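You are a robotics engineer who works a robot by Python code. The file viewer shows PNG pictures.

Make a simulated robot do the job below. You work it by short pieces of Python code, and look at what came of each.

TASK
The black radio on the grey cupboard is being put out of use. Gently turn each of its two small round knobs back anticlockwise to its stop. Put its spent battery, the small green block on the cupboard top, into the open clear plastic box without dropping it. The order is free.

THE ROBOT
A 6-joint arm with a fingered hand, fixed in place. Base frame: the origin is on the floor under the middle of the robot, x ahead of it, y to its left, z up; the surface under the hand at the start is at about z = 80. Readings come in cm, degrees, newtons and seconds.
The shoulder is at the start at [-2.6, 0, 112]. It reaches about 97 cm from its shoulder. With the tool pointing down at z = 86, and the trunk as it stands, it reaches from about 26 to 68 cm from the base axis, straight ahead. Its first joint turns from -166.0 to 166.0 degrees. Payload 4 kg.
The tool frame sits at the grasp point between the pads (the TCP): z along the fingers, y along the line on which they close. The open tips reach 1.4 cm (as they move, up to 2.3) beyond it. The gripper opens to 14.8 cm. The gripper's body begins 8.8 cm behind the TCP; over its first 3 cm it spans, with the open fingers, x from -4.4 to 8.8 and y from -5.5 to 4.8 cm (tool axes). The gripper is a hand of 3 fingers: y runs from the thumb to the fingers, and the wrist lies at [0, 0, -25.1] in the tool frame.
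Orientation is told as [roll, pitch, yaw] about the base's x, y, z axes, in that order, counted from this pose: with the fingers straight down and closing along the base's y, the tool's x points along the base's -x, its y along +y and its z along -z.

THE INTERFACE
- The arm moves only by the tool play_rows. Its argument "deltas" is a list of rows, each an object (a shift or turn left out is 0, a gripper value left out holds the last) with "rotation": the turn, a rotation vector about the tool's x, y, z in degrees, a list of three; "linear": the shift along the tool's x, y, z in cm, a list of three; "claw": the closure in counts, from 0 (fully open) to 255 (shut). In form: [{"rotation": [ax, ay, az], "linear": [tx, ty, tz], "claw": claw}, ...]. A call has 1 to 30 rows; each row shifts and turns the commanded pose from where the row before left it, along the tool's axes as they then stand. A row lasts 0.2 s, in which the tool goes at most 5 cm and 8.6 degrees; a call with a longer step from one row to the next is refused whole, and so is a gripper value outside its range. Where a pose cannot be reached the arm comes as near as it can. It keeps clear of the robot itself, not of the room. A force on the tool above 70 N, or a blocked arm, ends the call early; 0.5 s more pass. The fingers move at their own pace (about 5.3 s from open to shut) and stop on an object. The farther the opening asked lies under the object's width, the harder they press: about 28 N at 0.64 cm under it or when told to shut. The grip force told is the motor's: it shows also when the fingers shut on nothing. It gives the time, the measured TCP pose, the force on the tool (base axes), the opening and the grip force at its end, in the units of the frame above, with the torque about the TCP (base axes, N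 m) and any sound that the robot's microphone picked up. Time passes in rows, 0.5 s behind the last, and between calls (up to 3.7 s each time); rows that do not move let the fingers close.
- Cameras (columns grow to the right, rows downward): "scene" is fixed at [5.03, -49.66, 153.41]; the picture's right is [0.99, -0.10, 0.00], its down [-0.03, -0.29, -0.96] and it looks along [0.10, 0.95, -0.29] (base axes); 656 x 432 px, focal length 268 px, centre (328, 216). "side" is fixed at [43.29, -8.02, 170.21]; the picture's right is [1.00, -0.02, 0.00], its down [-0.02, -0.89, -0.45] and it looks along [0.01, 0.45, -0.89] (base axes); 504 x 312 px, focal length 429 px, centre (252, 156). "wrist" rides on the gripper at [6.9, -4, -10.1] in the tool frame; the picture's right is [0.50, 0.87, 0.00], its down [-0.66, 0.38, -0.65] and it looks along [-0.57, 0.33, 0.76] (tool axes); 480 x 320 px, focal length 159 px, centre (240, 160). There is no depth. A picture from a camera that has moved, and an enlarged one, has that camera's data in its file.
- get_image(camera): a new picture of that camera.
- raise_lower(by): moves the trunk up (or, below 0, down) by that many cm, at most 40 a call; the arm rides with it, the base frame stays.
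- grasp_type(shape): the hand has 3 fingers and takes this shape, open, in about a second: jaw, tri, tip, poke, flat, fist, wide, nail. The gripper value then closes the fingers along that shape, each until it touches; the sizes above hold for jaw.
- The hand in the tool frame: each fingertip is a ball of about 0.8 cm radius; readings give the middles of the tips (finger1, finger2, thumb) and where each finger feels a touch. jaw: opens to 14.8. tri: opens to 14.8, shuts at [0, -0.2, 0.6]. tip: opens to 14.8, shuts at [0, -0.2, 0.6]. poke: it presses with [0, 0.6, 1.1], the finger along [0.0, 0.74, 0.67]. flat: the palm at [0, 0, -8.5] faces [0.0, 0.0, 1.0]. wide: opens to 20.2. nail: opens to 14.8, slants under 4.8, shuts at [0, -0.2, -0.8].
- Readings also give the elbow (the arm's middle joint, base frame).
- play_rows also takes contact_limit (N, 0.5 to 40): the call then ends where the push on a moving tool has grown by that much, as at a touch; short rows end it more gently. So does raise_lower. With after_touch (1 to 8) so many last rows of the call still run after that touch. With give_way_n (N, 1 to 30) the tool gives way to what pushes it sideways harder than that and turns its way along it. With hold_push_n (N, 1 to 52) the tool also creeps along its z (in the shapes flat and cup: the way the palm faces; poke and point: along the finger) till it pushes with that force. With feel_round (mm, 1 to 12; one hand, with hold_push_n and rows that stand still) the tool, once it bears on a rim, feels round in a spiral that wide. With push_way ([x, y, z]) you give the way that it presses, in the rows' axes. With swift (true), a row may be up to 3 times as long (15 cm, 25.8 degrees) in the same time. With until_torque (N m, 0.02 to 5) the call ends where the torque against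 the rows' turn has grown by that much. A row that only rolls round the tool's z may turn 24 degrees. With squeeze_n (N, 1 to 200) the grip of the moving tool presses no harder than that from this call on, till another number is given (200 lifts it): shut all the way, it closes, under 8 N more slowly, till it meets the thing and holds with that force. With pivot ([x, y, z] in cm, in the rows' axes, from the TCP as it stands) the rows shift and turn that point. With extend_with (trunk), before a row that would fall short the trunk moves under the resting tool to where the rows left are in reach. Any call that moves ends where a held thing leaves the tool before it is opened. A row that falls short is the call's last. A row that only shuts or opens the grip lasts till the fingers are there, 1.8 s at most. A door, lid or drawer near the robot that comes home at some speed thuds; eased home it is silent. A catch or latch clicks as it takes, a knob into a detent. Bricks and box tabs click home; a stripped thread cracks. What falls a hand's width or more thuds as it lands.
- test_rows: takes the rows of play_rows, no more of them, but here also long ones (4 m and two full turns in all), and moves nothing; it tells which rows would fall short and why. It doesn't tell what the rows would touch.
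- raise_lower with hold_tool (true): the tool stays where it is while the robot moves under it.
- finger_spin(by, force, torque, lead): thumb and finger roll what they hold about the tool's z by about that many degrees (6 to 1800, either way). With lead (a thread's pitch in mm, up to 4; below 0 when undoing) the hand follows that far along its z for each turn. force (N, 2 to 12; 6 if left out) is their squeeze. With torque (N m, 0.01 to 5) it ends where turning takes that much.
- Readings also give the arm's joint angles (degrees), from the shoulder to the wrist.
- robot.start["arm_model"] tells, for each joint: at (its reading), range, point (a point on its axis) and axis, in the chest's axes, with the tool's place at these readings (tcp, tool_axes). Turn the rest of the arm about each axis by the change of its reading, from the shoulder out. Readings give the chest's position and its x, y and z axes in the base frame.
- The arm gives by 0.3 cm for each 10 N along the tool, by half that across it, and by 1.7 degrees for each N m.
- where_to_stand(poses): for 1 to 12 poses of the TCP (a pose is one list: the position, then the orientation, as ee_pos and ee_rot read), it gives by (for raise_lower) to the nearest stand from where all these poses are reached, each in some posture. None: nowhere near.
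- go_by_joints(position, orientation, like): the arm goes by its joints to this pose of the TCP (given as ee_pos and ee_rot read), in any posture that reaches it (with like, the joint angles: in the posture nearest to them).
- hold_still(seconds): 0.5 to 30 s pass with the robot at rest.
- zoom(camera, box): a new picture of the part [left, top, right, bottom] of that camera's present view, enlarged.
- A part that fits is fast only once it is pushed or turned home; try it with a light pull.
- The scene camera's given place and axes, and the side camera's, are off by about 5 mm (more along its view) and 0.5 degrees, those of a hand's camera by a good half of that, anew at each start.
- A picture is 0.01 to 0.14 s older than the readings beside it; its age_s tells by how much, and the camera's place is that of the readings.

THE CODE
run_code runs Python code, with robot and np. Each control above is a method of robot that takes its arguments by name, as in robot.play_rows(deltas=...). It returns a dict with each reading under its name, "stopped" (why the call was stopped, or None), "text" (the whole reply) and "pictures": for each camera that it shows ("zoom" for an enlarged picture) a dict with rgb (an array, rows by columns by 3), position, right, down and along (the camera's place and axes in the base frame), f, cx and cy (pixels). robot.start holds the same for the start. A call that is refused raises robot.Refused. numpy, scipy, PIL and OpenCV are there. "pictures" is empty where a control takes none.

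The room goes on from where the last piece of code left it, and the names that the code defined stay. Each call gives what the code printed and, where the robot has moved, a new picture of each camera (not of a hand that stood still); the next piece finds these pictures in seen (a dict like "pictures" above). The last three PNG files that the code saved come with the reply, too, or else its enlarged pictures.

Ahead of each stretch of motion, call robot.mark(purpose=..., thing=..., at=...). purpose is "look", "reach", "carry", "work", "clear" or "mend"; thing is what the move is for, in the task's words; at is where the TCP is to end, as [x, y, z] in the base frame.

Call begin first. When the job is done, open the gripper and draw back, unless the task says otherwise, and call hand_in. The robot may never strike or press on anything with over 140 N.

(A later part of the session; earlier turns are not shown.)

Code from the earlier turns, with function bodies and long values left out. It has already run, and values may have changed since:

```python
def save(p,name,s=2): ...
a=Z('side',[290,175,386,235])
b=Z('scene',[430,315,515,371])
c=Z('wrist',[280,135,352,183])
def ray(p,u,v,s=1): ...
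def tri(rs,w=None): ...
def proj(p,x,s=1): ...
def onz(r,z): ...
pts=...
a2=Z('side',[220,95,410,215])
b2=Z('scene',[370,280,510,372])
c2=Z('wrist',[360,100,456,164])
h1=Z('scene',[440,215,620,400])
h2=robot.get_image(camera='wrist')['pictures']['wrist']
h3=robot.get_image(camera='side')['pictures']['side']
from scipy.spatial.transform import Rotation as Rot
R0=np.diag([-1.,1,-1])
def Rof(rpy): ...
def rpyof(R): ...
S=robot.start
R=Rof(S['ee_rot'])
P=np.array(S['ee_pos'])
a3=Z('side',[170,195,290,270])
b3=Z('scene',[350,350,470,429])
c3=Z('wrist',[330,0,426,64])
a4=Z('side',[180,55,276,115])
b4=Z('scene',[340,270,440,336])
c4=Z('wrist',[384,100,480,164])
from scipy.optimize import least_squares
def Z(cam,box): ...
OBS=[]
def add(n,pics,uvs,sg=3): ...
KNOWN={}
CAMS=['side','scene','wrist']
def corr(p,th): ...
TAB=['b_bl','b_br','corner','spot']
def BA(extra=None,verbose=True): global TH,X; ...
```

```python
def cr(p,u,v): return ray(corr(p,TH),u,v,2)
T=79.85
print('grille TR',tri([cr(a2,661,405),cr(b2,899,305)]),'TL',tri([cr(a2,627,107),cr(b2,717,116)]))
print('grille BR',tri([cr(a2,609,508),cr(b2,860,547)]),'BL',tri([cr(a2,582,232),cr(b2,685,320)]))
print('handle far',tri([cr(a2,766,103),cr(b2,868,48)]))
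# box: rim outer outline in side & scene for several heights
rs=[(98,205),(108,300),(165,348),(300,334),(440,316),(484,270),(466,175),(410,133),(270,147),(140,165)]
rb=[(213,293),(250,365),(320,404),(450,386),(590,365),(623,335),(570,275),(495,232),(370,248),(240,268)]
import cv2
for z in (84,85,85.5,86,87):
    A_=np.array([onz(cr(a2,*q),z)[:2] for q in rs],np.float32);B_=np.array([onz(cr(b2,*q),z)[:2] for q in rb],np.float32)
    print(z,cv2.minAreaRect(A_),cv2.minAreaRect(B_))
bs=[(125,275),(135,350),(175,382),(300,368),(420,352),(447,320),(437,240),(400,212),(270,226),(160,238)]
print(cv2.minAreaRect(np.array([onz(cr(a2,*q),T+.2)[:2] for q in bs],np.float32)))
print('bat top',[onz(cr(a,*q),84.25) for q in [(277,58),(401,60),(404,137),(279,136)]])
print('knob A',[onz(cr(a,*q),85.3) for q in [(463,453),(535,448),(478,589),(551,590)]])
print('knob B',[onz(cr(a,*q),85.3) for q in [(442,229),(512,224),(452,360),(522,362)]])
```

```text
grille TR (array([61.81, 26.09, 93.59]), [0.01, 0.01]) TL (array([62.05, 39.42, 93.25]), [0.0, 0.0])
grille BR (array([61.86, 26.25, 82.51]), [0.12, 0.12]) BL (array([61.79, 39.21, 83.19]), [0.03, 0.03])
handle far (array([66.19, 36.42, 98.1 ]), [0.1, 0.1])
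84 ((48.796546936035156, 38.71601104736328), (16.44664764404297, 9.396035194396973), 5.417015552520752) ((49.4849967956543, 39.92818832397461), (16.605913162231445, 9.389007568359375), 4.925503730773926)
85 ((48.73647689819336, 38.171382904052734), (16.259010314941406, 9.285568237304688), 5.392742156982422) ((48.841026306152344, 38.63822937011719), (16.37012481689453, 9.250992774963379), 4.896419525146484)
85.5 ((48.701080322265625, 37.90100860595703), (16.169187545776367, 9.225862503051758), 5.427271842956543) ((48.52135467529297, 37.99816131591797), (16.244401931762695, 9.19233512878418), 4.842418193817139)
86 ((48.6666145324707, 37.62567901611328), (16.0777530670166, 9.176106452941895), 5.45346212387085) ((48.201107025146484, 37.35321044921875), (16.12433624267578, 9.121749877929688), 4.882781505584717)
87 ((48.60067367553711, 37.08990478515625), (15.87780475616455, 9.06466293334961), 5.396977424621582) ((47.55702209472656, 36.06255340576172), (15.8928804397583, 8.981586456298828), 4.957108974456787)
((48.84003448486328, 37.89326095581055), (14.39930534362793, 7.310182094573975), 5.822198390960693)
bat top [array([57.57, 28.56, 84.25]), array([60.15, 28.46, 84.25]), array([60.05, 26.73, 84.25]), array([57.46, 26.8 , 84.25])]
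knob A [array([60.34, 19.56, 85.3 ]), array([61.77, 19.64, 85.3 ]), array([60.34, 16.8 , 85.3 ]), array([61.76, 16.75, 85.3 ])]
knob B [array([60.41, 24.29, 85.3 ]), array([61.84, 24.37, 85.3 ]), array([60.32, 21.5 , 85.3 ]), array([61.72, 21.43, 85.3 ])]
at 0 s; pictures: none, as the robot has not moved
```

```python
def totool(x,P=P,R=R): return R.T@(np.array(x)-P)
for nm,o1,o2,ang in [('f1 mid',(b,950,153),(h2,735,286),30),('f1 dist',(b,819,314),(h2,712,203),30),('th mid',(h1,823,657),(h2,218,286),-90),('th dist',(h1,834,746),(h2,239,201),-90)]:
    x,e=tri([cr(*o1),cr(*o2)],[1,10]);t=totool(x);u=np.array([np.cos(np.radians(ang)),np.sin(np.radians(ang)),0]);v=np.cross([0,0,1],u)
    print(nm,t.round(2),e,'r',round(t@u,2),'side',round(t@v,2))
o,d=cr(h1,893,161); 
print('wrist cap',tri([(o,d),(P+R@np.array([0,0,-25.1]),np.array([0.1256,0.9919,0.0]))]))
AM=S['arm_model']
IDX=[0,1,3,4,5,6]
def FK(q,st=None,allp=False):
    st=st or S
    Rm=np.eye(3);t=np.zeros(3);pts_=[];axs=[]
    for i in range(7):
        p=np.array(AM['point'][i]);ax=np.array(AM['axis'][i]);pts_.append(Rm@p+t);axs.append(Rm@ax)
        if i==2: continue
        r=Rot.from_rotvec(ax/np.linalg.norm(ax)*np.radians(q[i]-AM['at'][i])).as_matrix()
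        t=t+Rm@(p-r@p);Rm=Rm@r
    C=np.array(st['chest axes']).T;cp=np.array(st['chest position'])
    Pp=cp+C@(Rm@np.array(AM['tcp'])+t);Rr=C@Rm@np.array(AM['tool_axes']).T
    if allp: return Pp,Rr,[cp+C@p for p in pts_],[C@x for x in axs]
    return Pp,Rr
print(FK(S['joint angles']))
def IK(Pt,Rt,q0,st=None):
    q0=np.array(q0,float)
    def f(x):
        q=q0.copy();q[IDX]=x;p,r=FK(q,st)
        return np.concatenate([p-Pt,20*Rot.from_matrix(r.T@Rt).as_rotvec(),1e-4*(x-q0[IDX])])
    s=least_squares(f,q0[IDX]);q=q0.copy();q[IDX]=s.x
    return q,np.linalg.norm(s.fun[:6])
def Rt(tilt,spin,az=0):
    return Rot.from_euler('z',az,degrees=True).as_matrix()@Rot.from_euler('y',-tilt,degrees=True).as_matrix()@Rot.from_euler('z',spin-az,degrees=True).as_matrix()@R0
from scipy.spatial.transform import Slerp
def track(way,q,st=None,n=10):
    for (p0,r0),(p1,r1) in zip(way[:-1],way[1:]):
        sl=Slerp([0,1],Rot.from_matrix([r0,r1]))
        for s in np.linspace(0,1,n+1)[1:]:
            q,e=IK(np.array(p0)*(1-s)+np.array(p1)*s,sl(s).as_matrix(),q,st)
        print(np.round(p1,1),q.round(0),round(e,2))
    return q
track([(P,R),([54,27.6,90],Rt(35,30)),([58.5,27.6,83],Rt(35,30)),([55,29,92],Rt(35,30)),([51,38,92],Rt(35,35,5)),([51,38,83],Rt(35,35,5)),([48,38,92],Rt(35,35,5)),([54,23,87],Rt(83,90)),([60.2,22.9,85.3],Rt(83,90)),([60.2,18.2,85.3],Rt(83,90))],S['joint angles'])
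```

```text
f1 mid [ 6.26  2.56 -4.57] [0.05, 0.01] r 6.7 side -0.91
f1 dist [ 7.24  3.17 -1.36] [0.06, 0.01] r 7.86 side -0.87
th mid [ 1.03 -6.72 -4.73] [0.05, 0.0] r 6.72 side 1.03
th dist [ 0.92 -7.99 -1.52] [0.08, 0.01] r 7.99 side 0.92
wrist cap (array([ 51.7 , -10.03, 133.94]), [0.02, 0.02])
(array([ 52.23283935,  -6.28287457, 108.93329344]), array([[-1.00002116e+00, -8.35704351e-05,  7.92852836e-04],
       [-8.30791824e-05,  9.99999825e-01, -5.80562294e-04],
       [-7.92804737e-04, -5.94466610e-04, -1.00002099e+00]]))
[54.  27.6 90. ] [-33.  36.   0. 104. -84.  22. -11.] 0.0
[58.5 27.6 83. ] [-30.  47.   0.  94. -89.  20.  -7.] 0.0
[55 29 92] [-34.  35.   0. 100. -74.  23. -21.] 0.0
[51 38 92] [-43.  38.   0.  96. -70.  27. -23.] 0.0
[51 38 83] [-43.  48.   0.  95. -87.  25.  -4.] 0.0
[48 38 92] [-46.  36.   0. 101. -74.  28. -16.] 0.0
[54 23 87] [ -34.   58.    0.  116. -146.   86.   -4.] 0.0
[60.2 22.9 85.3] [ -29.   62.    0.  104. -150.   79.   -7.] 0.0
[60.2 18.2 85.3] [ -24.   61.    0.  109. -156.   81.   -4.] 0.0
at 0 s; pictures: none, as the robot has not moved
```

```python
from scipy.interpolate import CubicSpline, PchipInterpolator
ST=S
def cur(): return np.array(ST['ee_pos'],float),Rof(ST['ee_rot'])
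def torows(poses,claws=None,start=None):
    p,r=start or cur();rows=[]
    for i,(p1,r1) in enumerate(poses):
        row={'linear':[float(x) for x in (r.T@(np.array(p1)-p)).round(4)],'rotation':[float(x) for x in np.degrees(Rot.from_matrix(r.T@r1).as_rotvec()).round(4)]}
        if claws is not None and claws[i] is not None: row['claw']=int(round(claws[i]))
        rows.append(row);p,r=np.array(p1,float),r1
    return rows
def ease(n):
    s=np.arange(1,n+1)/n; return 0.5-0.5*np.cos(np.pi*s)
def bez(ctrl,s):
    c=[np.array(x,float) for x in ctrl]
    while len(c)>1: c=[(1-s)*u+s*v for u,v in zip(c[:-1],c[1:])]
    return c[0]
def path(ctrl,r0,r1,n,rs=(0,1)):
    sl=Slerp([0,1],Rot.from_matrix([r0,r1]))
    return [(bez(ctrl,s),sl(np.clip((s-rs[0])/(rs[1]-rs[0]),0,1)).as_matrix()) for s in ease(n)]
def do(r):
    global ST
    ST=r;print(r['text']);return r
def clawof(r): return 255*(1-2*(r-0.8)/14.8)
FB=[3.6,-9.2];FL=[5.5,3.42,2.07];KC=0.8
def fing(r,z=0.6):
    def pts_(x):
        a0=x[0];a1=a0-x[1];a2=a1-KC*x[1];p=[np.array(FB)]
        for l,an in zip(FL,(a0,a1,a2)): p.append(p[-1]+l*np.array([np.sin(an),np.cos(an)]))
        return np.array(p)
    s=least_squares(lambda x:pts_(x)[-1]-[r,z],[0.3,0.6]);return pts_(s.x)
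_fc={}
def handpts(p,r,rad,angs=(30,150,270)):
    rad=np.broadcast_to(rad,3);out=[]
    for k,an in enumerate(angs):
        key=round(float(rad[k]),2)
        if key not in _fc:_fc[key]=fing(key)
        f=_fc[key];u=np.array([np.cos(np.radians(an)),np.sin(np.radians(an)),0])
        rr=[1.1,1.2,1.05,0.8]
        for i in range(3):
            for s in np.linspace(0,1,5)[1:]:
                q=f[i]*(1-s)+f[i+1]*s
                out.append(list(p+r@(u*q[0]+[0,0,q[1]]))+[rr[i+1] if s==1 else [1.0,0.9,0.82][i],k,i+s])
    return np.array(out)
Rg=Rt(30,20);Ppre=np.array([54.5,27.8,89.7])
ps=path([P,[50,12,104],[51,27.8,95.8],Ppre],R,Rg,20)
cl=np.minimum(np.arange(1,21)*10,190)
for (p,r),c_ in list(zip(ps,cl))[::2]:
    h=handpts(p,r,min(8.15,0.8+7.4*(1-(c_-20)/255)));print(p.round(1),'maxx',(h[:,0]+h[:,3]).max().round(1),'minz',(h[:,2]-h[:,3]).min().round(1))
rows1=torows(ps,cl);print(robot.test_rows(deltas=rows1)['text'])
print(max(np.linalg.norm(r['linear']) for r in rows1))
```

```text
[ 52.1  -5.9 108.8] maxx 60.0 minz 107.4
[ 51.9  -3.3 108. ] maxx 59.6 minz 106.4
[ 51.4   1.6 106.5] maxx 58.7 minz 104.6
[ 51.1   7.9 104.2] maxx 57.9 minz 101.9
[ 51.1  14.5 101.3] maxx 57.2 minz 98.6
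[51.5 20.4 98.1] maxx 56.9 minz 95.1
[52.2 24.5 95.1] maxx 57.0 minz 91.9
[53.1 26.8 92.5] maxx 57.3 minz 89.3
[54.  27.7 90.7] maxx 57.6 minz 87.6
[54.4 27.8 89.8] maxx 57.7 minz 86.9
every row is in reach
fingertips at the last pose, as now bent (base frame): [[47.8, 29.2, 85.1], [59.4, 34.0, 91.8], [57.2, 20.1, 90.6]]
3.6378026856881616
at 0 s; pictures: scene, wrist, side
```

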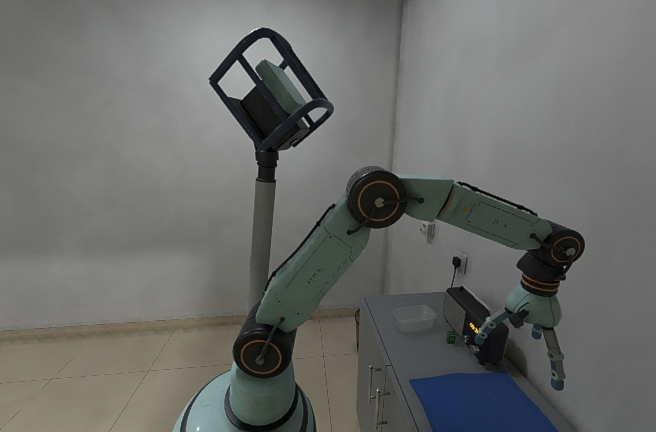

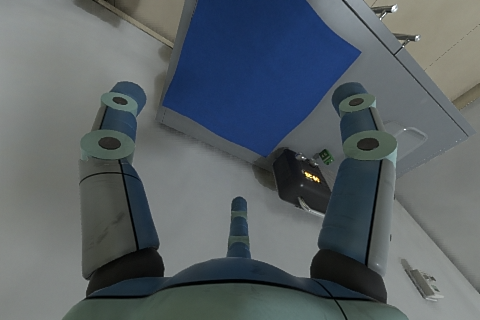

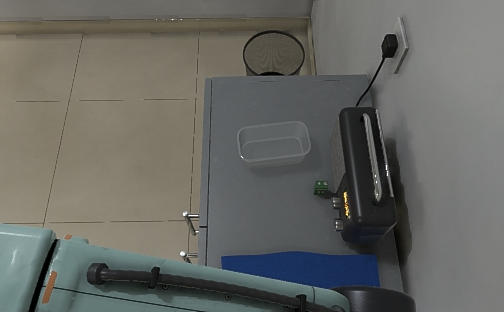

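```python
robot.mark(purpose='reach',thing='spent battery',at=[58.0,27.8,83.6])
r=do(robot.grasp_type(shape='tip'))
if np.abs(np.array(r['fingertips'])-np.array(S['fingertips'])).max()<1.0:
    r=do(robot.play_rows(deltas=torows(ps,cl)))
```

```text
clock: 0.9
ee_pos: [52.18, -6.25, 108.86]
ee_rot: [0.1, 0.0, 0.0]
contact_force: [0.1, -0.5, 0.3]
wrist_torque: [-0.02, 0.01, 0.01]
gripper_width: 14.77
grasp_force: 0.0
shape: tip
fingertips: [[7.06, 4.07, 0.61], [-7.11, 4.06, 0.62], [0.06, -8.23, 0.6]]
joint angles: [7.0, 21.2, 0.0, 82.0, 1.0, 68.9, -97.3]
elbow: [18.93, -2.1, 142.97]
trunk travel left (down, up): [-27.0, 4.7]
chest position: [-5.53, 0.02, 112.4]
chest axes: [[0.9905, 0.0, -0.1377], [0.0, 1.0, 0.0], [0.1377, 0.0, 0.9905]]
clock: 5.4
ee_pos: [54.5, 27.87, 89.66]
ee_rot: [-11.1, -27.8, 22.8]
contact_force: [-0.3, 0.3, -0.4]
wrist_torque: [-0.01, 0.02, 0.02]
gripper_width: 3.44
grasp_force: 0.0
shape: tip
fingertips: [[2.33, 1.29, 0.62], [-2.18, 1.24, 0.58], [0.01, -2.63, 0.61]]
joint angles: [-32.1, 36.6, 0.0, 99.2, -61.2, 21.7, -24.3]
elbow: [22.48, 13.48, 136.42]
joints allow a turn about the tool's z of: [190.0, -150.0]
trunk travel left (down, up): [-27.0, 4.7]
chest position: [-5.53, 0.02, 112.4]
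chest axes: [[0.9905, 0.0, -0.1377], [0.0, 1.0, 0.0], [0.1377, 0.0, 0.9905]]
at 5 s; pictures: scene, wrist, side
```

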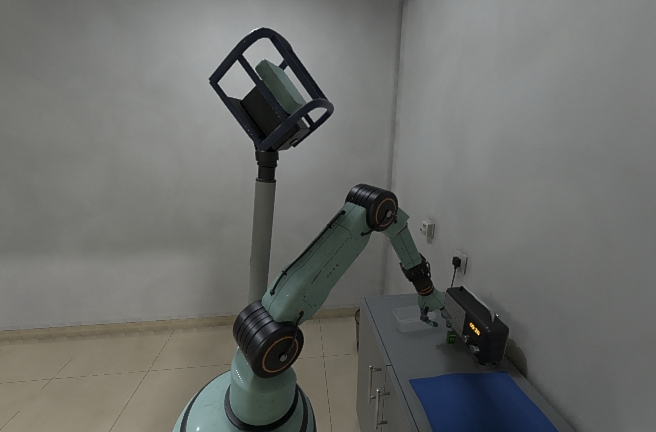

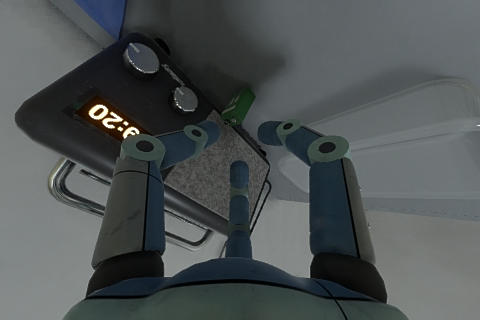

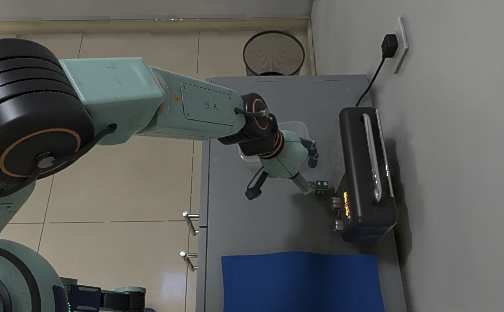

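```python
w1=Z('wrist',[180,75,300,155]); w2=Z('wrist',[105,35,225,115]); s1=Z('side',[270,130,366,210]); sc1=Z('scene',[405,295,505,361])
w0=dict(seen['wrist']);w0['cam']='wrist'
ST1=ST
save(w1,'a.png');save(w2,'b.png');save(s1,'c.png')
for n in ['t_small','t_big','b_bl','b_br']: print(n,proj(corr(w1,TH),X[n],2).round())
for n in ['A','B','Amark','Bmark']: print(n,proj(corr(w2,TH),X[n],2).round())
p_,r_=cur()
for t in ST['fingertips']: print(p_+r_@np.array(t),proj(corr(s1,TH),p_+r_@np.array(t),2).round(),proj(corr(sc1,TH),p_+r_@np.array(t),2).round(),proj(corr(w1,TH),p_+r_@np.array(t),2).round(),proj(corr(w0,TH),p_+r_@np.array(t),2).round())
```

```text
t_small [446. 362.]
t_big [383. 386.]
b_bl [554.  94.]
b_br [446. 153.]
A [329. 189.]
B [665. 513.]
Amark [255. 104.]
Bmark [616. 453.]
[52.52404114 28.28306463 87.81545014] [320. 355.] [407. 380.] [717. 477.] [539. 269.]
[56.19679184 29.78207713 89.96209027] [462. 268.] [514. 270.] [481. 763.] [480. 341.]
[55.57711956 25.3958394  89.57372845] [450. 427.] [575. 388.] [251. 482.] [423. 270.]
at 5 s; pictures: a.png, b.png, c.png
```

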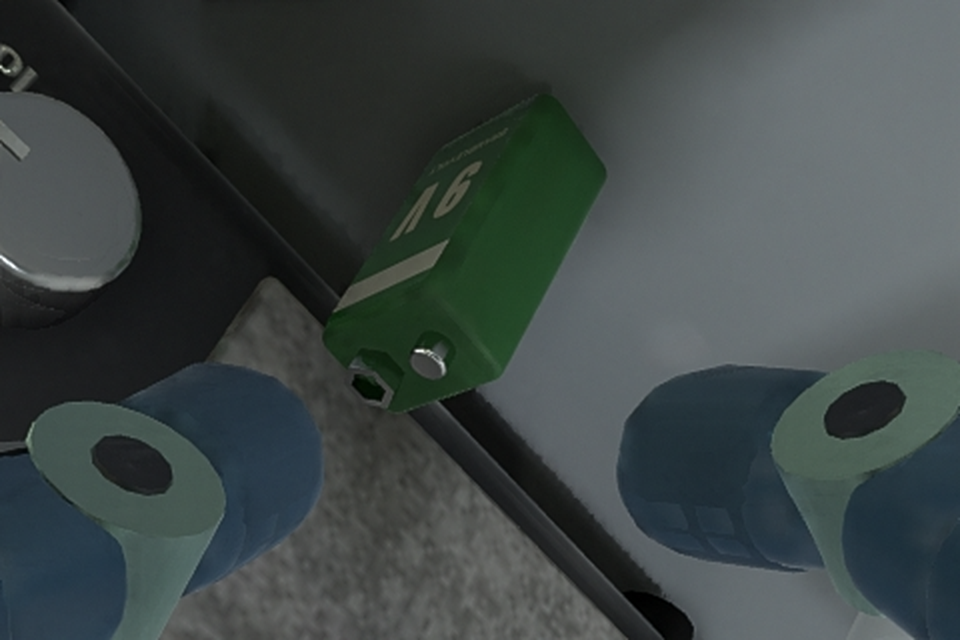

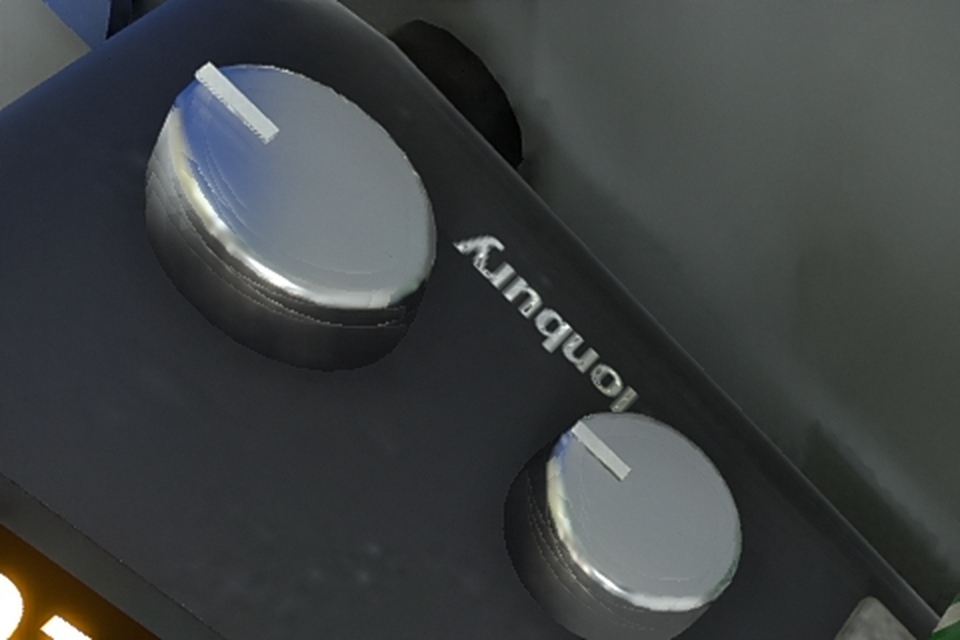

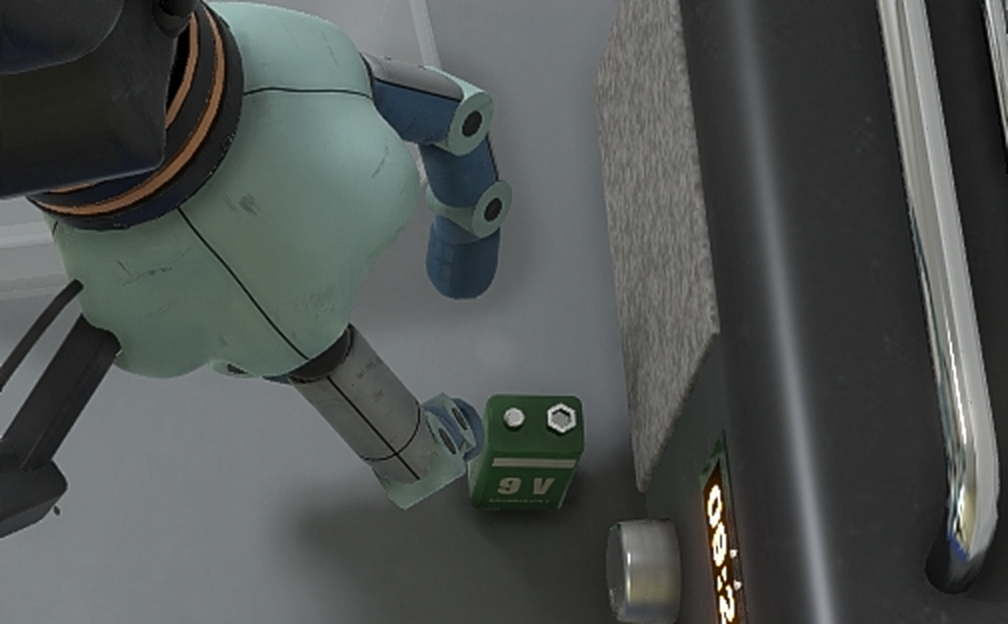

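```python
save(sc1,'a.png');save(w0,'b.png')
```

```text
at 5 s; pictures: a.png, b.png
```

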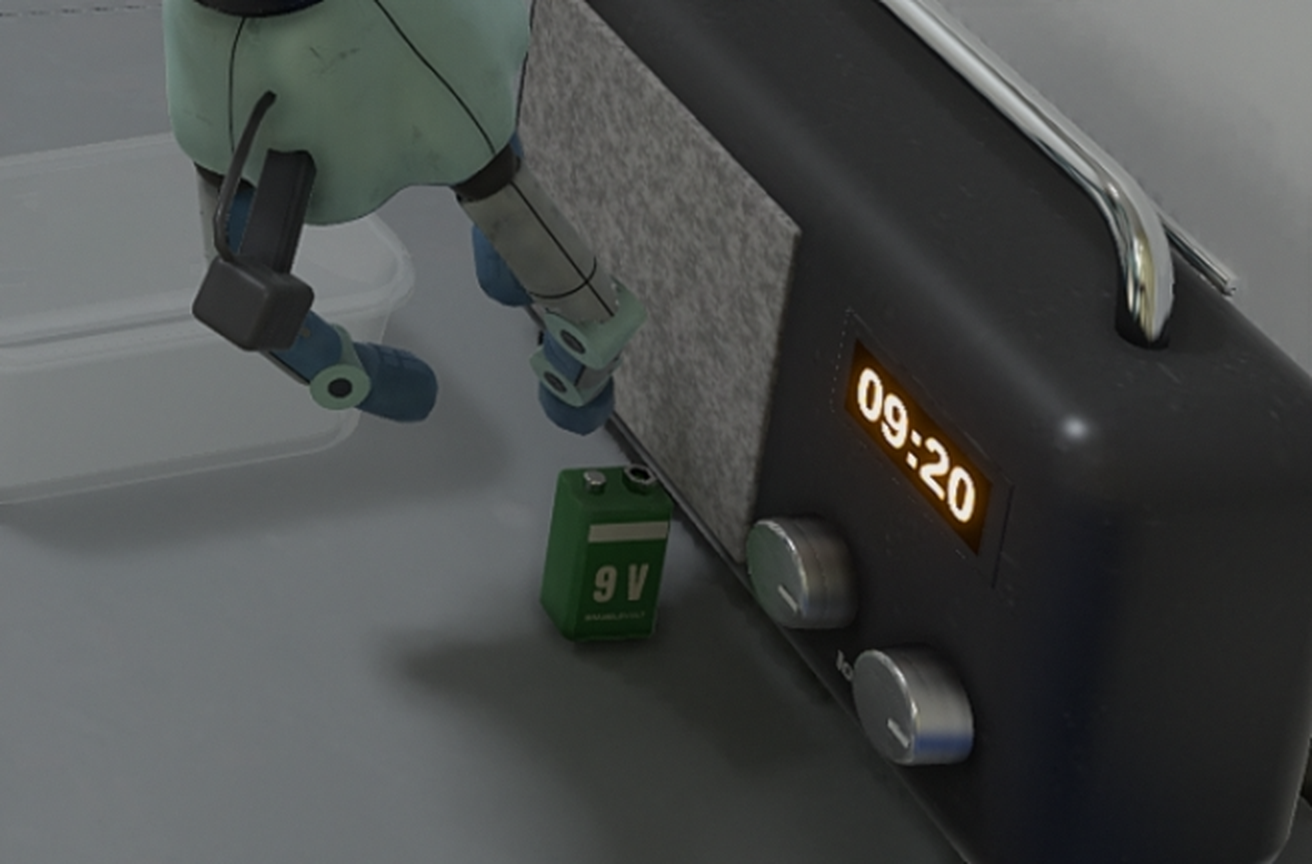

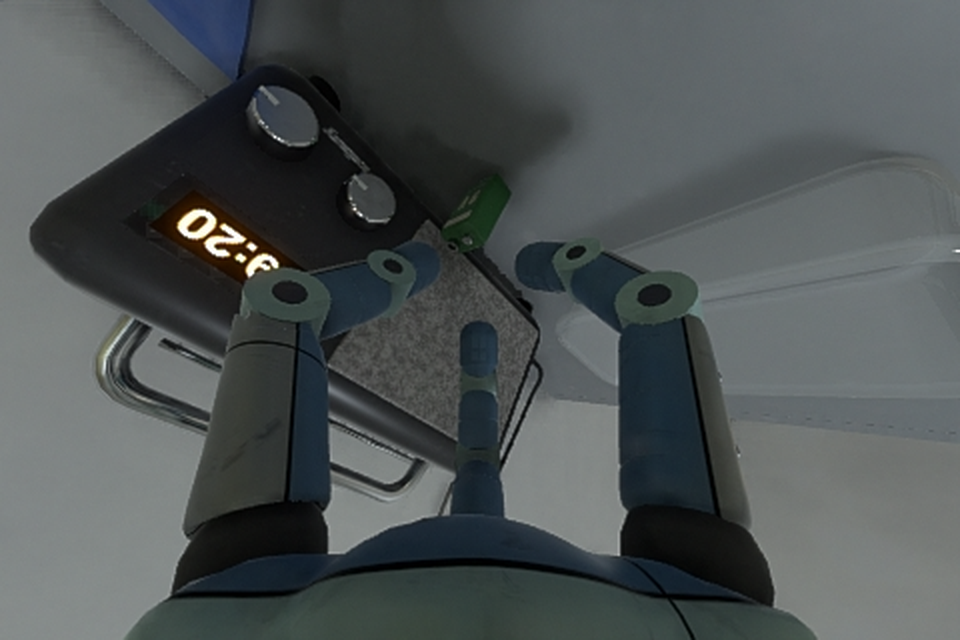

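```python
add('t_small',[w1],[(429,362)],3);add('t_big',[w1],[(369,387)],3);add('b_bl',[w1],[(545,93)],6);add('b_br',[w1],[(438,150)],6)
add('A',[w2],[(304,186)],8);add('B',[w2],[(645,511)],6);add('Amark',[w2],[(238,101)],4);add('Bmark',[w2],[(602,450)],4)
add('gBR',[w1,s1,sc1],[(270,275),(641,492),(741,565)],5)
add('spot2',[w1,s1],[(678,345),(490,347)],8);TAB.append('spot2')
add('j1d',[w1,sc1],[(864,409),(339,387)],3)
add('jtd',[w1,sc1],[(132,464),(555,382)],3)
add('jtm',[w0,sc1],[(290,292),(572,340)],3)
add('o1m',[b,h2],[(950,153),(735,286)],3);add('o1d',[b,h2],[(819,314),(712,203)],3)
KNOWN['g1']=p_+r_@np.array(ST['fingertips'][1]);add('g1',[s1,w0],[(461,265),(479,340)],3)
KNOWN['g0']=p_+r_@np.array(ST['fingertips'][0]);add('g0',[sc1],[(404,386)],4)
KNOWN['g2']=p_+r_@np.array(ST['fingertips'][2]);add('g2',[sc1],[(576,397)],4)
BA()
for n,ang in [('j1d',30),('jtd',-90),('jtm',-90)]:
    t=totool(X[n],p_,r_);u=np.array([np.cos(np.radians(ang)),np.sin(np.radians(ang)),0]);v=np.cross([0,0,1],u)
    print(n,'r',round(t@u,2),'side',round(t@v,2),'z',t[2].round(2))
print(fing(2.63))
```

```text
[[-0.04  0.11  0.36 -0.24 -0.23  0.05]
 [ 0.02  0.05  0.58  0.49  0.02  0.14]
 [ 0.03 -0.1   0.06 -0.    0.06  0.02]] table 80.06 0.16 cost 6.870268014294487
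A [60.31 18.07 85.57] [0.1  0.11 0.13]
Amark [60.12 17.23 85.51] [0.09 0.1  0.12]
B [60.32 22.74 85.6 ] [0.1  0.11 0.13]
Bmark [60.13 21.92 85.51] [0.1  0.1  0.12]
b_bl [57.5  26.8  80.08] [0.11 0.13 0.16]
b_br [59.89 26.69 80.06] [0.12 0.13 0.16]
cloth [36.87 13.36 80.48] [0.1  0.14 0.2 ]
corner [34.07 59.92 80.06] [0.11 0.27 0.18]
dcorner [32.08 59.76 79.8 ] [0.12 0.3  0.23]
dgap [31.95 19.9  79.7 ] [0.11 0.18 0.23]
disp0 [61.69 22.28 91.51] [0.12 0.17 0.2 ]
gBR [61.78 26.09 82.79] [0.15 0.13 0.17]
h1 [28.1  24.72 75.37] [0.11 0.19 0.23]
h2 [28.06 15.43 75.34] [0.12 0.16 0.23]
j1d [50.16 27.46 88.61] [0.22 0.28 0.32]
jtd [54.11 24.04 91.1 ] [0.13 0.1  0.12]
jtm [53.21 22.24 93.84] [0.12 0.11 0.12]
o1d [ 44.94  -3.02 110.32] [0.09 0.16 0.17]
o1m [ 45.92  -3.66 113.53] [0.1  0.17 0.17]
spot [59.43 16.9  80.06] [0.16 0.18 0.19]
spot2 [58.45 31.71 80.07] [0.19 0.19 0.19]
t_big [59.38 27.55 84.8 ] [0.09 0.1  0.12]
t_small [58.1  27.61 84.74] [0.09 0.11 0.12]
j1d r 4.15 side -1.15 z -1.24
jtd r 3.73 side 0.95 z -1.45
jtm r 5.61 side 1.03 z -4.27
[[ 3.6        -9.2       ]
 [ 5.32742312 -3.97831355]
 [ 4.19949164 -0.74966514]
 [ 2.63        0.6       ]]
at 5 s; pictures: none, as the robot has not moved
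```

```python
def onfinger(pic,u_,v_,ang,side,pose):
    p_,r_=pose;o,d=cr(pic,u_,v_);o=r_.T@(o-p_);d=r_.T@d
    u=np.array([np.cos(np.radians(ang)),np.sin(np.radians(ang)),0]);v=np.cross([0,0,1],u)
    x=o+d*(side-o@v)/(d@v);return round(x@u,2),round(x[2],2)
po=(p_,r_)
print('f1 mid',onfinger(w0,655,295,30,-1.03,po),'dist',onfinger(w1,864,409,30,-.93,po),onfinger(sc1,339,387,30,-.93,po))
print('f2 mid',onfinger(s1,471,123,150,1.03,po),'dist',onfinger(s1,492,209,150,.93,po))
print('th mid',onfinger(w0,290,292,-90,1.03,po),'dist',onfinger(w1,132,464,-90,.93,po))
print('disc edge th dist',[onfinger(w1,*q,-90,.93,po) for q in [(28,435),(224,510),(110,403),(150,532)]])
print('disc edge th mid',[onfinger(w0,*q,-90,1.03,po) for q in [(245,288),(331,300),(285,268),(292,321)]])
T=80.05
bt=np.array([onz(cr(s1,*q),84.52) for q in [(485,394),(582,395),(584,455),(487,453)]]);print('bat top',bt,bt.mean(0))
print('bat top corner',tri([cr(w1,500,378),cr(s1,487,396)]),tri([cr(w1,432,292),cr(s1,489,451)]))
for z in (85.3,85.6,85.9):
    A_=np.array([onz(cr(a2,*q),z)[:2] for q in rs],np.float32);B_=np.array([onz(cr(b2,*q),z)[:2] for q in rb],np.float32)
    print(z,cv2.minAreaRect(A_),cv2.minAreaRect(B_))
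ri=[(108,205),(118,298),(168,338),(300,324),(438,306),(473,268),(456,178),(408,143),(270,157),(143,174)]
print('inner',cv2.minAreaRect(np.array([onz(cr(a2,*q),85.6)[:2] for q in ri],np.float32)))
print(cv2.minAreaRect(np.array([onz(cr(a2,*q),T+.2)[:2] for q in bs],np.float32)))
```

```text
f1 mid (np.float64(5.33), np.float64(-4.16)) dist (np.float64(4.15), np.float64(-0.91)) (np.float64(4.2), np.float64(-1.01))
f2 mid (np.float64(5.12), np.float64(-4.41)) dist (np.float64(3.94), np.float64(-1.19))
th mid (np.float64(5.63), np.float64(-4.24)) dist (np.float64(3.73), np.float64(-1.41))
disc edge th dist [(np.float64(4.51), np.float64(-1.63)), (np.float64(2.93), np.float64(-1.47)), (np.float64(4.06), np.float64(-0.73)), (np.float64(3.43), np.float64(-2.14))]
disc edge th mid [(np.float64(6.37), np.float64(-4.61)), (np.float64(4.79), np.float64(-4.0)), (np.float64(6.04), np.float64(-3.54)), (np.float64(5.25), np.float64(-5.04))]
bat top [[57.39 28.42 84.52]
 [60.07 28.34 84.52]
 [59.95 26.55 84.52]
 [57.29 26.66 84.52]] [58.675  27.4925 84.52  ]
bat top corner (array([57.43, 28.34, 84.59]), [0.01, 0.01]) (array([57.35, 26.77, 84.51]), [0.04, 0.04])
85.3 ((48.72604751586914, 37.97014236450195), (16.16975975036621, 9.24567985534668), 5.327303886413574) ((48.805362701416016, 38.438358306884766), (16.325918197631836, 9.227869033813477), 5.006504535675049)
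85.6 ((48.711490631103516, 37.805755615234375), (16.120037078857422, 9.213968276977539), 5.352975368499756) ((48.61068344116211, 38.0479850769043), (16.254817962646484, 9.187481880187988), 5.0313639640808105)
85.9 ((48.68608093261719, 37.64530944824219), (16.07061004638672, 9.174154281616211), 5.3702263832092285) ((48.42097854614258, 37.65805435180664), (16.17550277709961, 9.147098541259766), 5.0564351081848145)
inner ((48.69580078125, 37.78412628173828), (15.239614486694336, 8.243179321289062), 5.44031286239624)
((48.840030670166016, 37.76384735107422), (14.357499122619629, 7.2894392013549805), 5.853394031524658)
at 5 s; pictures: none, as the robot has not moved
```

```python
from scipy.optimize import brentq, minimize
FB=[3.6,-9.5];FL=[5.5,3.42,2.25]
def fing(r,kc,z=0.6):
    def pts_(x):
        a0=x[0];a1=a0-x[1];a2=a1-kc*x[1];p=[np.array(FB)]
        for l,an in zip(FL,(a0,a1,a2)): p.append(p[-1]+l*np.array([np.sin(an),np.cos(an)]))
        return np.array(p)
    s=least_squares(lambda x:pts_(x)[-1]-[r,z],[0.3,0.6]);return pts_(s.x)
print(fing(2.6,.55).round(2),fing(2.63,-.1).round(2))
_fc={}
def handpts(p,r,rad,angs=(30,150,270)):
    rad=np.broadcast_to(rad,3);out=[]
    for k,an in enumerate(angs):
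        key=(round(float(rad[k]),2),k==2)
        if key not in _fc:_fc[key]=fing(key[0],-.1 if k==2 else .55)
        f=_fc[key];u=np.array([np.cos(np.radians(an)),np.sin(np.radians(an)),0])
        rr=[1.1,1.2,1.05,0.8]
        for i in range(3):
            for s in np.linspace(0,1,7)[1:]:
                q=f[i]*(1-s)+f[i+1]*s
                out.append(list(p+r@(u*q[0]+[0,0,q[1]]))+[rr[i+1] if s==1 else [1.0,0.88,0.82][i],k,i+s])
    return np.array(out)
def Rz(d): return Rot.from_euler('z',d,degrees=True).as_matrix()
def sdbox(x,c,h,yaw,rd):
    q=np.abs((np.atleast_2d(x)-c)@Rz(yaw))-(np.array(h)-rd)
    return np.linalg.norm(np.maximum(q,0),axis=1)+np.minimum(q.max(1),0)-rd
BC=np.array([58.7,27.53,82.3])
def sdbat(x): return sdbox(x,BC,[1.32,.87,2.25],-2.3,.2)
KA=np.array([60.3,18.07,85.57]);KB=np.array([60.3,22.74,85.58])
def sdknob(x,K):
    x=np.atleast_2d(x);q=np.stack([np.linalg.norm(x[:,1:]-K[1:],axis=1)-1.44,K[0]-x[:,0]],1)
    return np.linalg.norm(np.maximum(q,0),axis=1)+np.minimum(q.max(1),0)
BOX=np.array([48.7,37.75,0])
def sdtub(x):
    l=(np.atleast_2d(x)-BOX)@Rz(5.3);z=l[:,2];sh=np.clip((85.75-z)/5.5,0,1)*0.5
    q=np.abs(l[:,:2])-(np.array([7.6,4.1])-2)+sh[:,None]
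    d=np.linalg.norm(np.maximum(q,0),axis=1)+np.minimum(q.max(1),0)-2
    d=np.maximum(np.abs(d-0.25)-0.25,0);return np.hypot(d,np.maximum(z-85.75,0))
def contacts(p,r):
    out=[]
    for an in (30,150,270):
        u=np.array([np.cos(np.radians(an)),np.sin(np.radians(an)),0])
        f=lambda x:sdbat(p+r@(u*x+[0,0,.6]))[0]-.8
        out.append(brentq(f,0.3,5))
    return np.array(out)
for t,sp,pg in [(30,20,[57.95,27.65,83.8]),(25,20,[58.15,27.65,83.9]),(25,25,[58.15,27.57,83.9]),(20,22,[58.2,27.63,84.0]),(25,12,[58.15,27.8,83.9])]:
    r=Rt(t,sp);pg=np.array(pg);cn=contacts(pg,r);h=handpts(pg,r,2.62);hc=handpts(pg,r,cn)
    print(t,sp,'r',cn.round(2),'tips rel',(hc[hc[:,5]==3][:,:3]-BC).round(2).tolist())
    print('   open: radio',(61.75-h[:,0]-h[:,3]).min().round(2),'knob',(sdknob(h[:,:3],KB)-h[:,3]).min().round(2))
    ho=handpts(pg,r,cn+0.35)
    for yaw in (-15,-10,0,10,15,45):
        best=max(((sdtub((ho[:,:3]-BC)@Rz(yaw).T+BOX+Rz(5.3)@[dx,dy,82.5])-ho[:,3]).min().round(2),dx,round(dy,1)) for dx in (0,1,2) for dy in np.arange(-1.5,1.5,.1))
        print('   place yaw',yaw,best)
```

```text
[[ 3.6  -9.5 ]
 [ 5.31 -4.27]
 [ 4.1  -1.07]
 [ 2.6   0.6 ]] [[ 3.6  -9.5 ]
 [ 5.44 -4.32]
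 [ 3.64 -1.41]
 [ 2.63  0.6 ]]
30 20 r [1.94 1.99 1.91] tips rel [[-2.1, 0.46, 0.03], [0.66, 1.64, 1.62], [0.12, -1.67, 1.31]]
   open: radio 0.99 knob 0.93
   place yaw -15 (np.float64(-0.11), 2, np.float64(-0.5))
   place yaw -10 (np.float64(0.07), 2, np.float64(-0.1))
   place yaw 0 (np.float64(0.1), 2, np.float64(0.0))
   place yaw 10 (np.float64(-0.02), 2, np.float64(0.0))
   place yaw 15 (np.float64(-0.06), 2, np.float64(0.0))
   place yaw 45 (np.float64(-0.39), 2, np.float64(0.6))
25 20 r [2.02 1.98 1.92] tips rel [[-2.1, 0.47, 0.22], [0.86, 1.64, 1.59], [0.3, -1.68, 1.33]]
   open: radio 0.6 knob 0.57
   place yaw -15 (np.float64(-0.14), 2, np.float64(-0.4))
   place yaw -10 (np.float64(0.09), 2, np.float64(0.0))
   place yaw 0 (np.float64(0.06), 2, np.float64(0.1))
   place yaw 10 (np.float64(-0.06), 2, np.float64(0.0))
   place yaw 15 (np.float64(-0.04), 2, np.float64(-0.1))
   place yaw 45 (np.float64(-0.42), 2, np.float64(0.4))
25 25 r [2.01 1.96 1.91] tips rel [[-2.11, 0.22, 0.21], [0.72, 1.65, 1.53], [0.44, -1.69, 1.4]]
   open: radio 0.86 knob 0.31
   place yaw -15 (np.float64(0.11), 2, np.float64(-0.1))
   place yaw -10 (np.float64(0.16), 2, np.float64(0.1))
   place yaw 0 (np.float64(-0.01), 2, np.float64(0.0))
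   place yaw 10 (np.float64(-0.08), 2, np.float64(-0.1))
   place yaw 15 (np.float64(-0.04), 2, np.float64(-0.2))
   place yaw 45 (np.float64(-0.59), 2, np.float64(0.6))
20 22 r [1.95 1.95 1.93] tips rel [[-2.11, 0.37, 0.48], [0.83, 1.64, 1.55], [0.38, -1.69, 1.38]]
   open: radio 0.48 knob 0.26
   place yaw -15 (np.float64(0.08), 2, np.float64(-0.1))
   place yaw -10 (np.float64(0.22), 2, np.float64(0.2))
   place yaw 0 (np.float64(0.06), 2, np.float64(0.0))
   place yaw 10 (np.float64(-0.04), 2, np.float64(-0.1))
   place yaw 15 (np.float64(-0.06), 2, np.float64(-0.2))
   place yaw 45 (np.float64(-0.33), 2, np.float64(0.1))
25 12 r [2.06 2.03 1.99] tips rel [[-2.07, 0.91, 0.23], [1.07, 1.63, 1.69], [0.08, -1.68, 1.23]]
   open: radio 0.23 knob 1.01
   place yaw -15 (np.float64(-0.45), 2, np.float64(-0.8))
   place yaw -10 (np.float64(-0.27), 2, np.float64(-0.5))
   place yaw 0 (np.float64(0.2), 2, np.float64(0.2))
   place yaw 10 (np.float64(0.0), 2, np.float64(0.1))
   place yaw 15 (np.float64(-0.02), 2, np.float64(0.1))
   place yaw 45 (np.float64(-0.06), 2, np.float64(0.0))
at 5 s; pictures: none, as the robot has not moved
```

```python
Rg=Rt(25,21);Pg=np.array([58.08,27.63,84.02])
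p0,r0=cur()
ps=path([p0,Pg+[-1.2,0,2.9],Pg],r0,Rg,9)
for p,r in ps:
    h=handpts(p,r,[2.66,2.51,2.63]);print(p.round(1),(sdbat(h[:,:3])-h[:,3]).min().round(2),(61.75-h[:,0]-h[:,3]).min().round(2),(sdknob(h[:,:3],KB)-h[:,3]).min().round(2))
robot.mark(purpose='reach',thing='spent battery',at=Pg.tolist())
r=do(robot.play_rows(deltas=torows(ps)))
w3=Z('wrist',[180,85,300,165]); s3=Z('side',[285,150,365,215]); sc3=Z('scene',[415,305,495,361])
save(w3,'a.png');save(s3,'b.png');save(sc3,'c.png',1.5)
```

```text
[54.6 27.9 89.5] 4.6 4.34 4.8
[55.  27.8 89. ] 4.05 3.93 4.23
[55.6 27.8 88.3] 3.25 3.33 3.42
[56.3 27.7 87.4] 2.36 2.66 2.54
[56.9 27.7 86.4] 1.55 2.02 1.77
[57.4 27.6 85.5] 0.89 1.48 1.25
[57.8 27.6 84.7] 0.49 1.09 0.93
[58.  27.6 84.2] 0.42 0.85 0.67
[58.1 27.6 84. ] 0.42 0.77 0.59
clock: 7.7
ee_pos: [58.21, 27.45, 84.13]
ee_rot: [-9.8, -23.4, 23.0]
contact_force: [0.5, -0.3, -0.4]
wrist_torque: [0.01, -0.01, -0.02]
gripper_width: 3.63
grasp_force: 0.0
shape: tip
fingertips: [[2.33, 1.29, 0.62], [-2.31, 1.35, 0.64], [-0.03, -2.64, 0.52]]
joint angles: [-28.7, 46.4, 0.0, 87.6, -44.7, 22.2, -43.9]
elbow: [26.51, 14.2, 131.38]
joints allow a turn about the tool's z of: [210.0, -130.0]
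trunk travel left (down, up): [-27.0, 4.7]
chest position: [-5.54, 0.02, 112.41]
chest axes: [[0.9905, 0.0, -0.1377], [0.0, 1.0, 0.0], [0.1377, 0.0, 0.9905]]
at 8 s; pictures: scene, wrist, side, a.png, b.png, c.png
```

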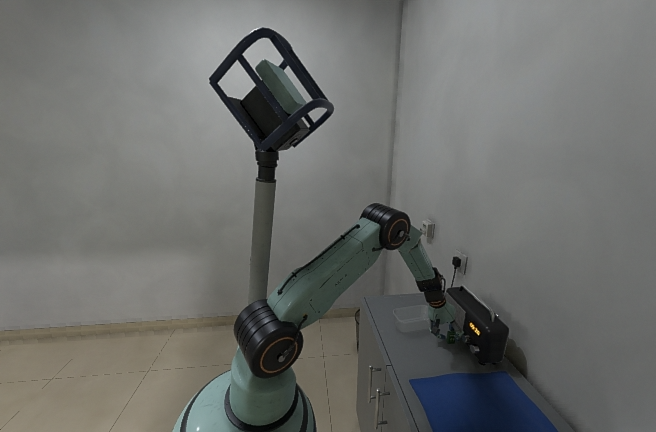

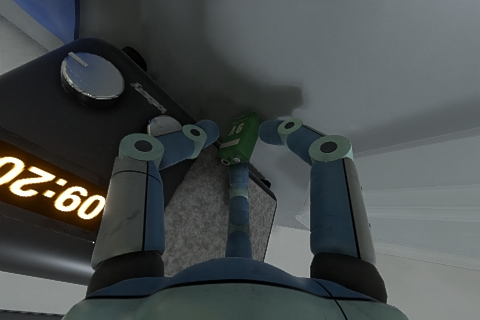

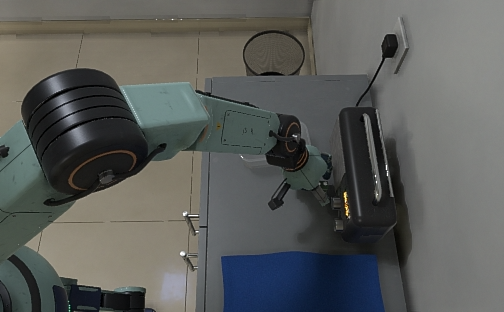

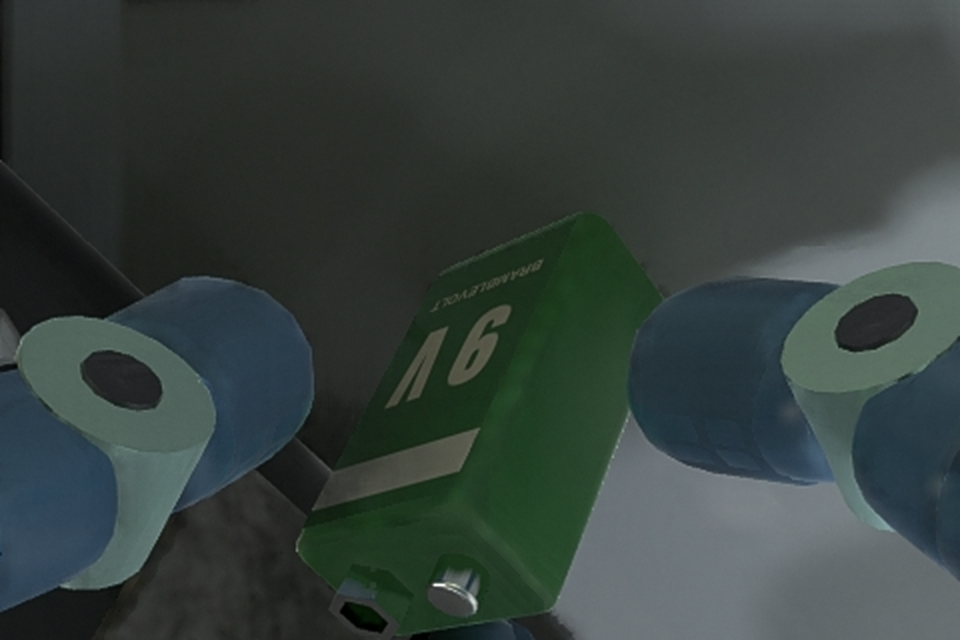

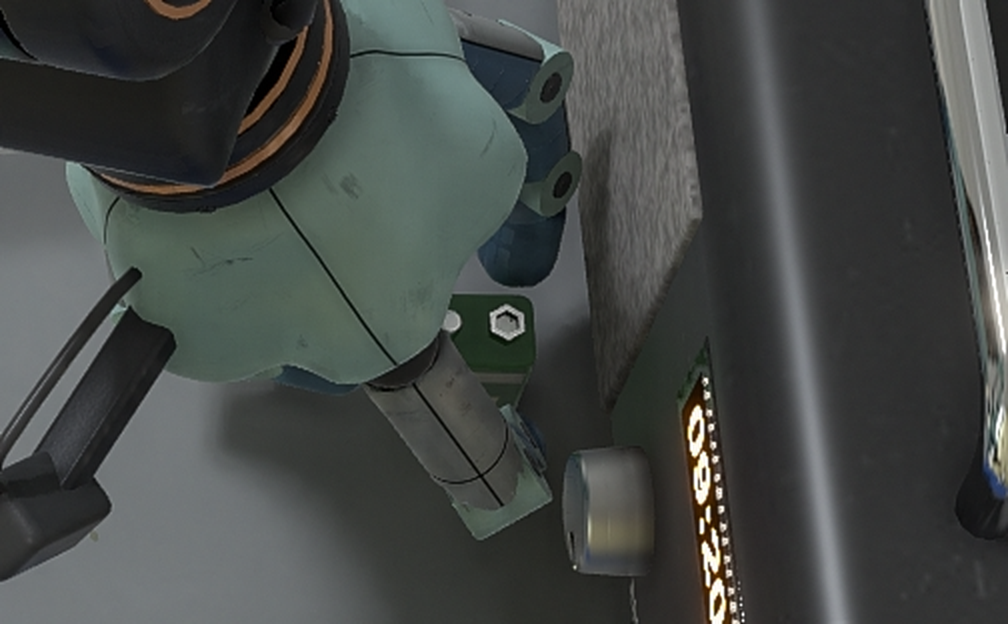

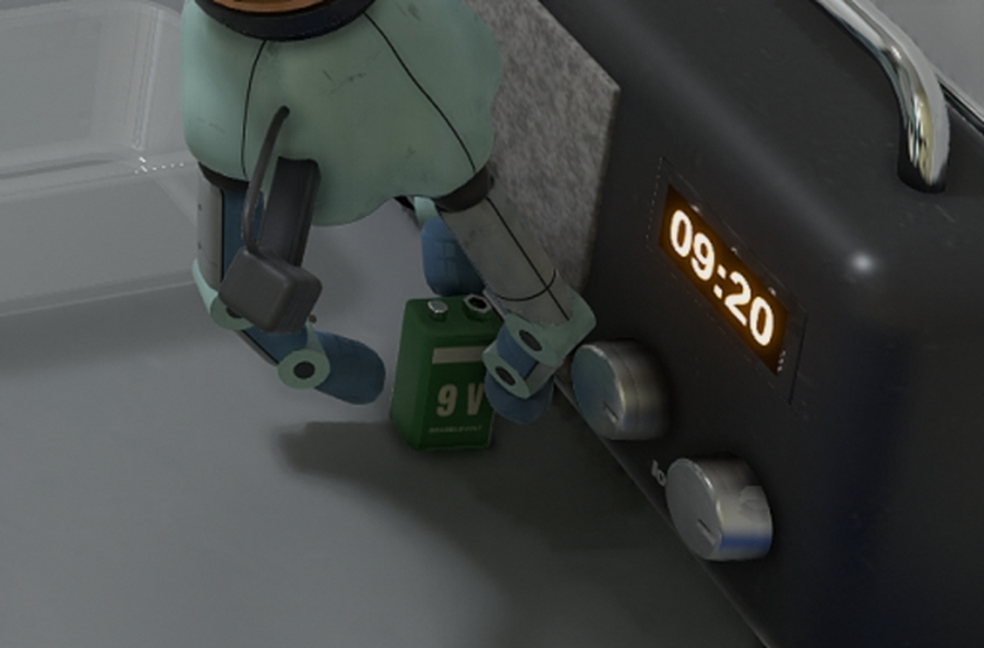

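```python
for n,uv in [('t_small',(453,599)),('t_big',(365,619)),('b_bl',(586,211)),('b_br',(438,275))]: print(n,proj(corr(w3,TH),X[n],2).round(),uv,onz(cr(w3,*uv),X[n][2])-X[n].round(2))
p_,r_=cur();cn=contacts(p_,r_);hc=handpts(p_,r_,cn);print(cn,(hc[hc[:,5]==3][:,:3]-BC).round(2))
for t in ST['fingertips']: print(proj(corr(s3,TH),p_+r_@np.array(t),2).round(),proj(corr(sc3,TH),p_+r_@np.array(t),1.5).round())
```

```text
t_small [462. 607.] (453, 599) [ 0.01 -0.13  0.  ]
t_big [372. 626.] (365, 619) [-0.01 -0.12  0.  ]
b_bl [596. 222.] (586, 211) [ 0.01 -0.17  0.  ]
b_br [443. 284.] (438, 275) [-0.04 -0.13  0.  ]
[2.10283454 2.2032083  1.71608483] [[-2.11  0.25  0.4 ]
 [ 1.02  1.63  1.87]
 [ 0.32 -1.69  1.56]]
[347. 354.] [365. 368.]
[522. 250.] [459. 274.]
[510. 441.] [518. 381.]
at 8 s; pictures: none, as the robot has not moved
```

```python
p0,r0=cur();Pg2=p0+[-0.12,0.05,-0.15]
robot.mark(purpose='reach',thing='spent battery',at=Pg2.tolist())
r=do(robot.play_rows(deltas=torows([(Pg2,r0)],[198])+[{'claw':255},{}],squeeze_n=7))
w4=Z('wrist',[180,95,300,175]); s4=Z('side',[285,150,365,215]); sc4=Z('scene',[415,305,495,361])
save(w4,'a.png');save(s4,'b.png');save(sc4,'c.png',1.5)
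```

```text
clock: 9.7
ee_pos: [57.95, 27.34, 83.94]
ee_rot: [-9.9, -23.5, 23.1]
contact_force: [0.0, -0.6, -0.3]
mean force: [0.44, -0.32, 0.15]
wrist_torque: [-0.01, 0.01, 0.01]
gripper_width: 1.64
grasp_force: 5.7
shape: tip
fingertips: [[1.33, 0.79, 0.52], [-1.37, 0.92, 0.5], [0.06, -1.62, 0.65]]
touch: [[0.79, 0.52, 0.8], [-1.09, 0.41, 0.58], [-0.16, -1.19, 0.56]]
joint angles: [-28.8, 46.6, 0.0, 87.8, -45.3, 21.9, -43.3]
elbow: [26.1, 14.35, 131.15]
joints allow a turn about the tool's z of: [210.0, -130.0]
trunk travel left (down, up): [-27.0, 4.7]
chest position: [-5.53, 0.02, 112.4]
chest axes: [[0.9905, 0.0, -0.1378], [0.0, 1.0, 0.0], [0.1378, 0.0, 0.9905]]
at 10 s; pictures: scene, wrist, side, a.png, b.png, c.png
```

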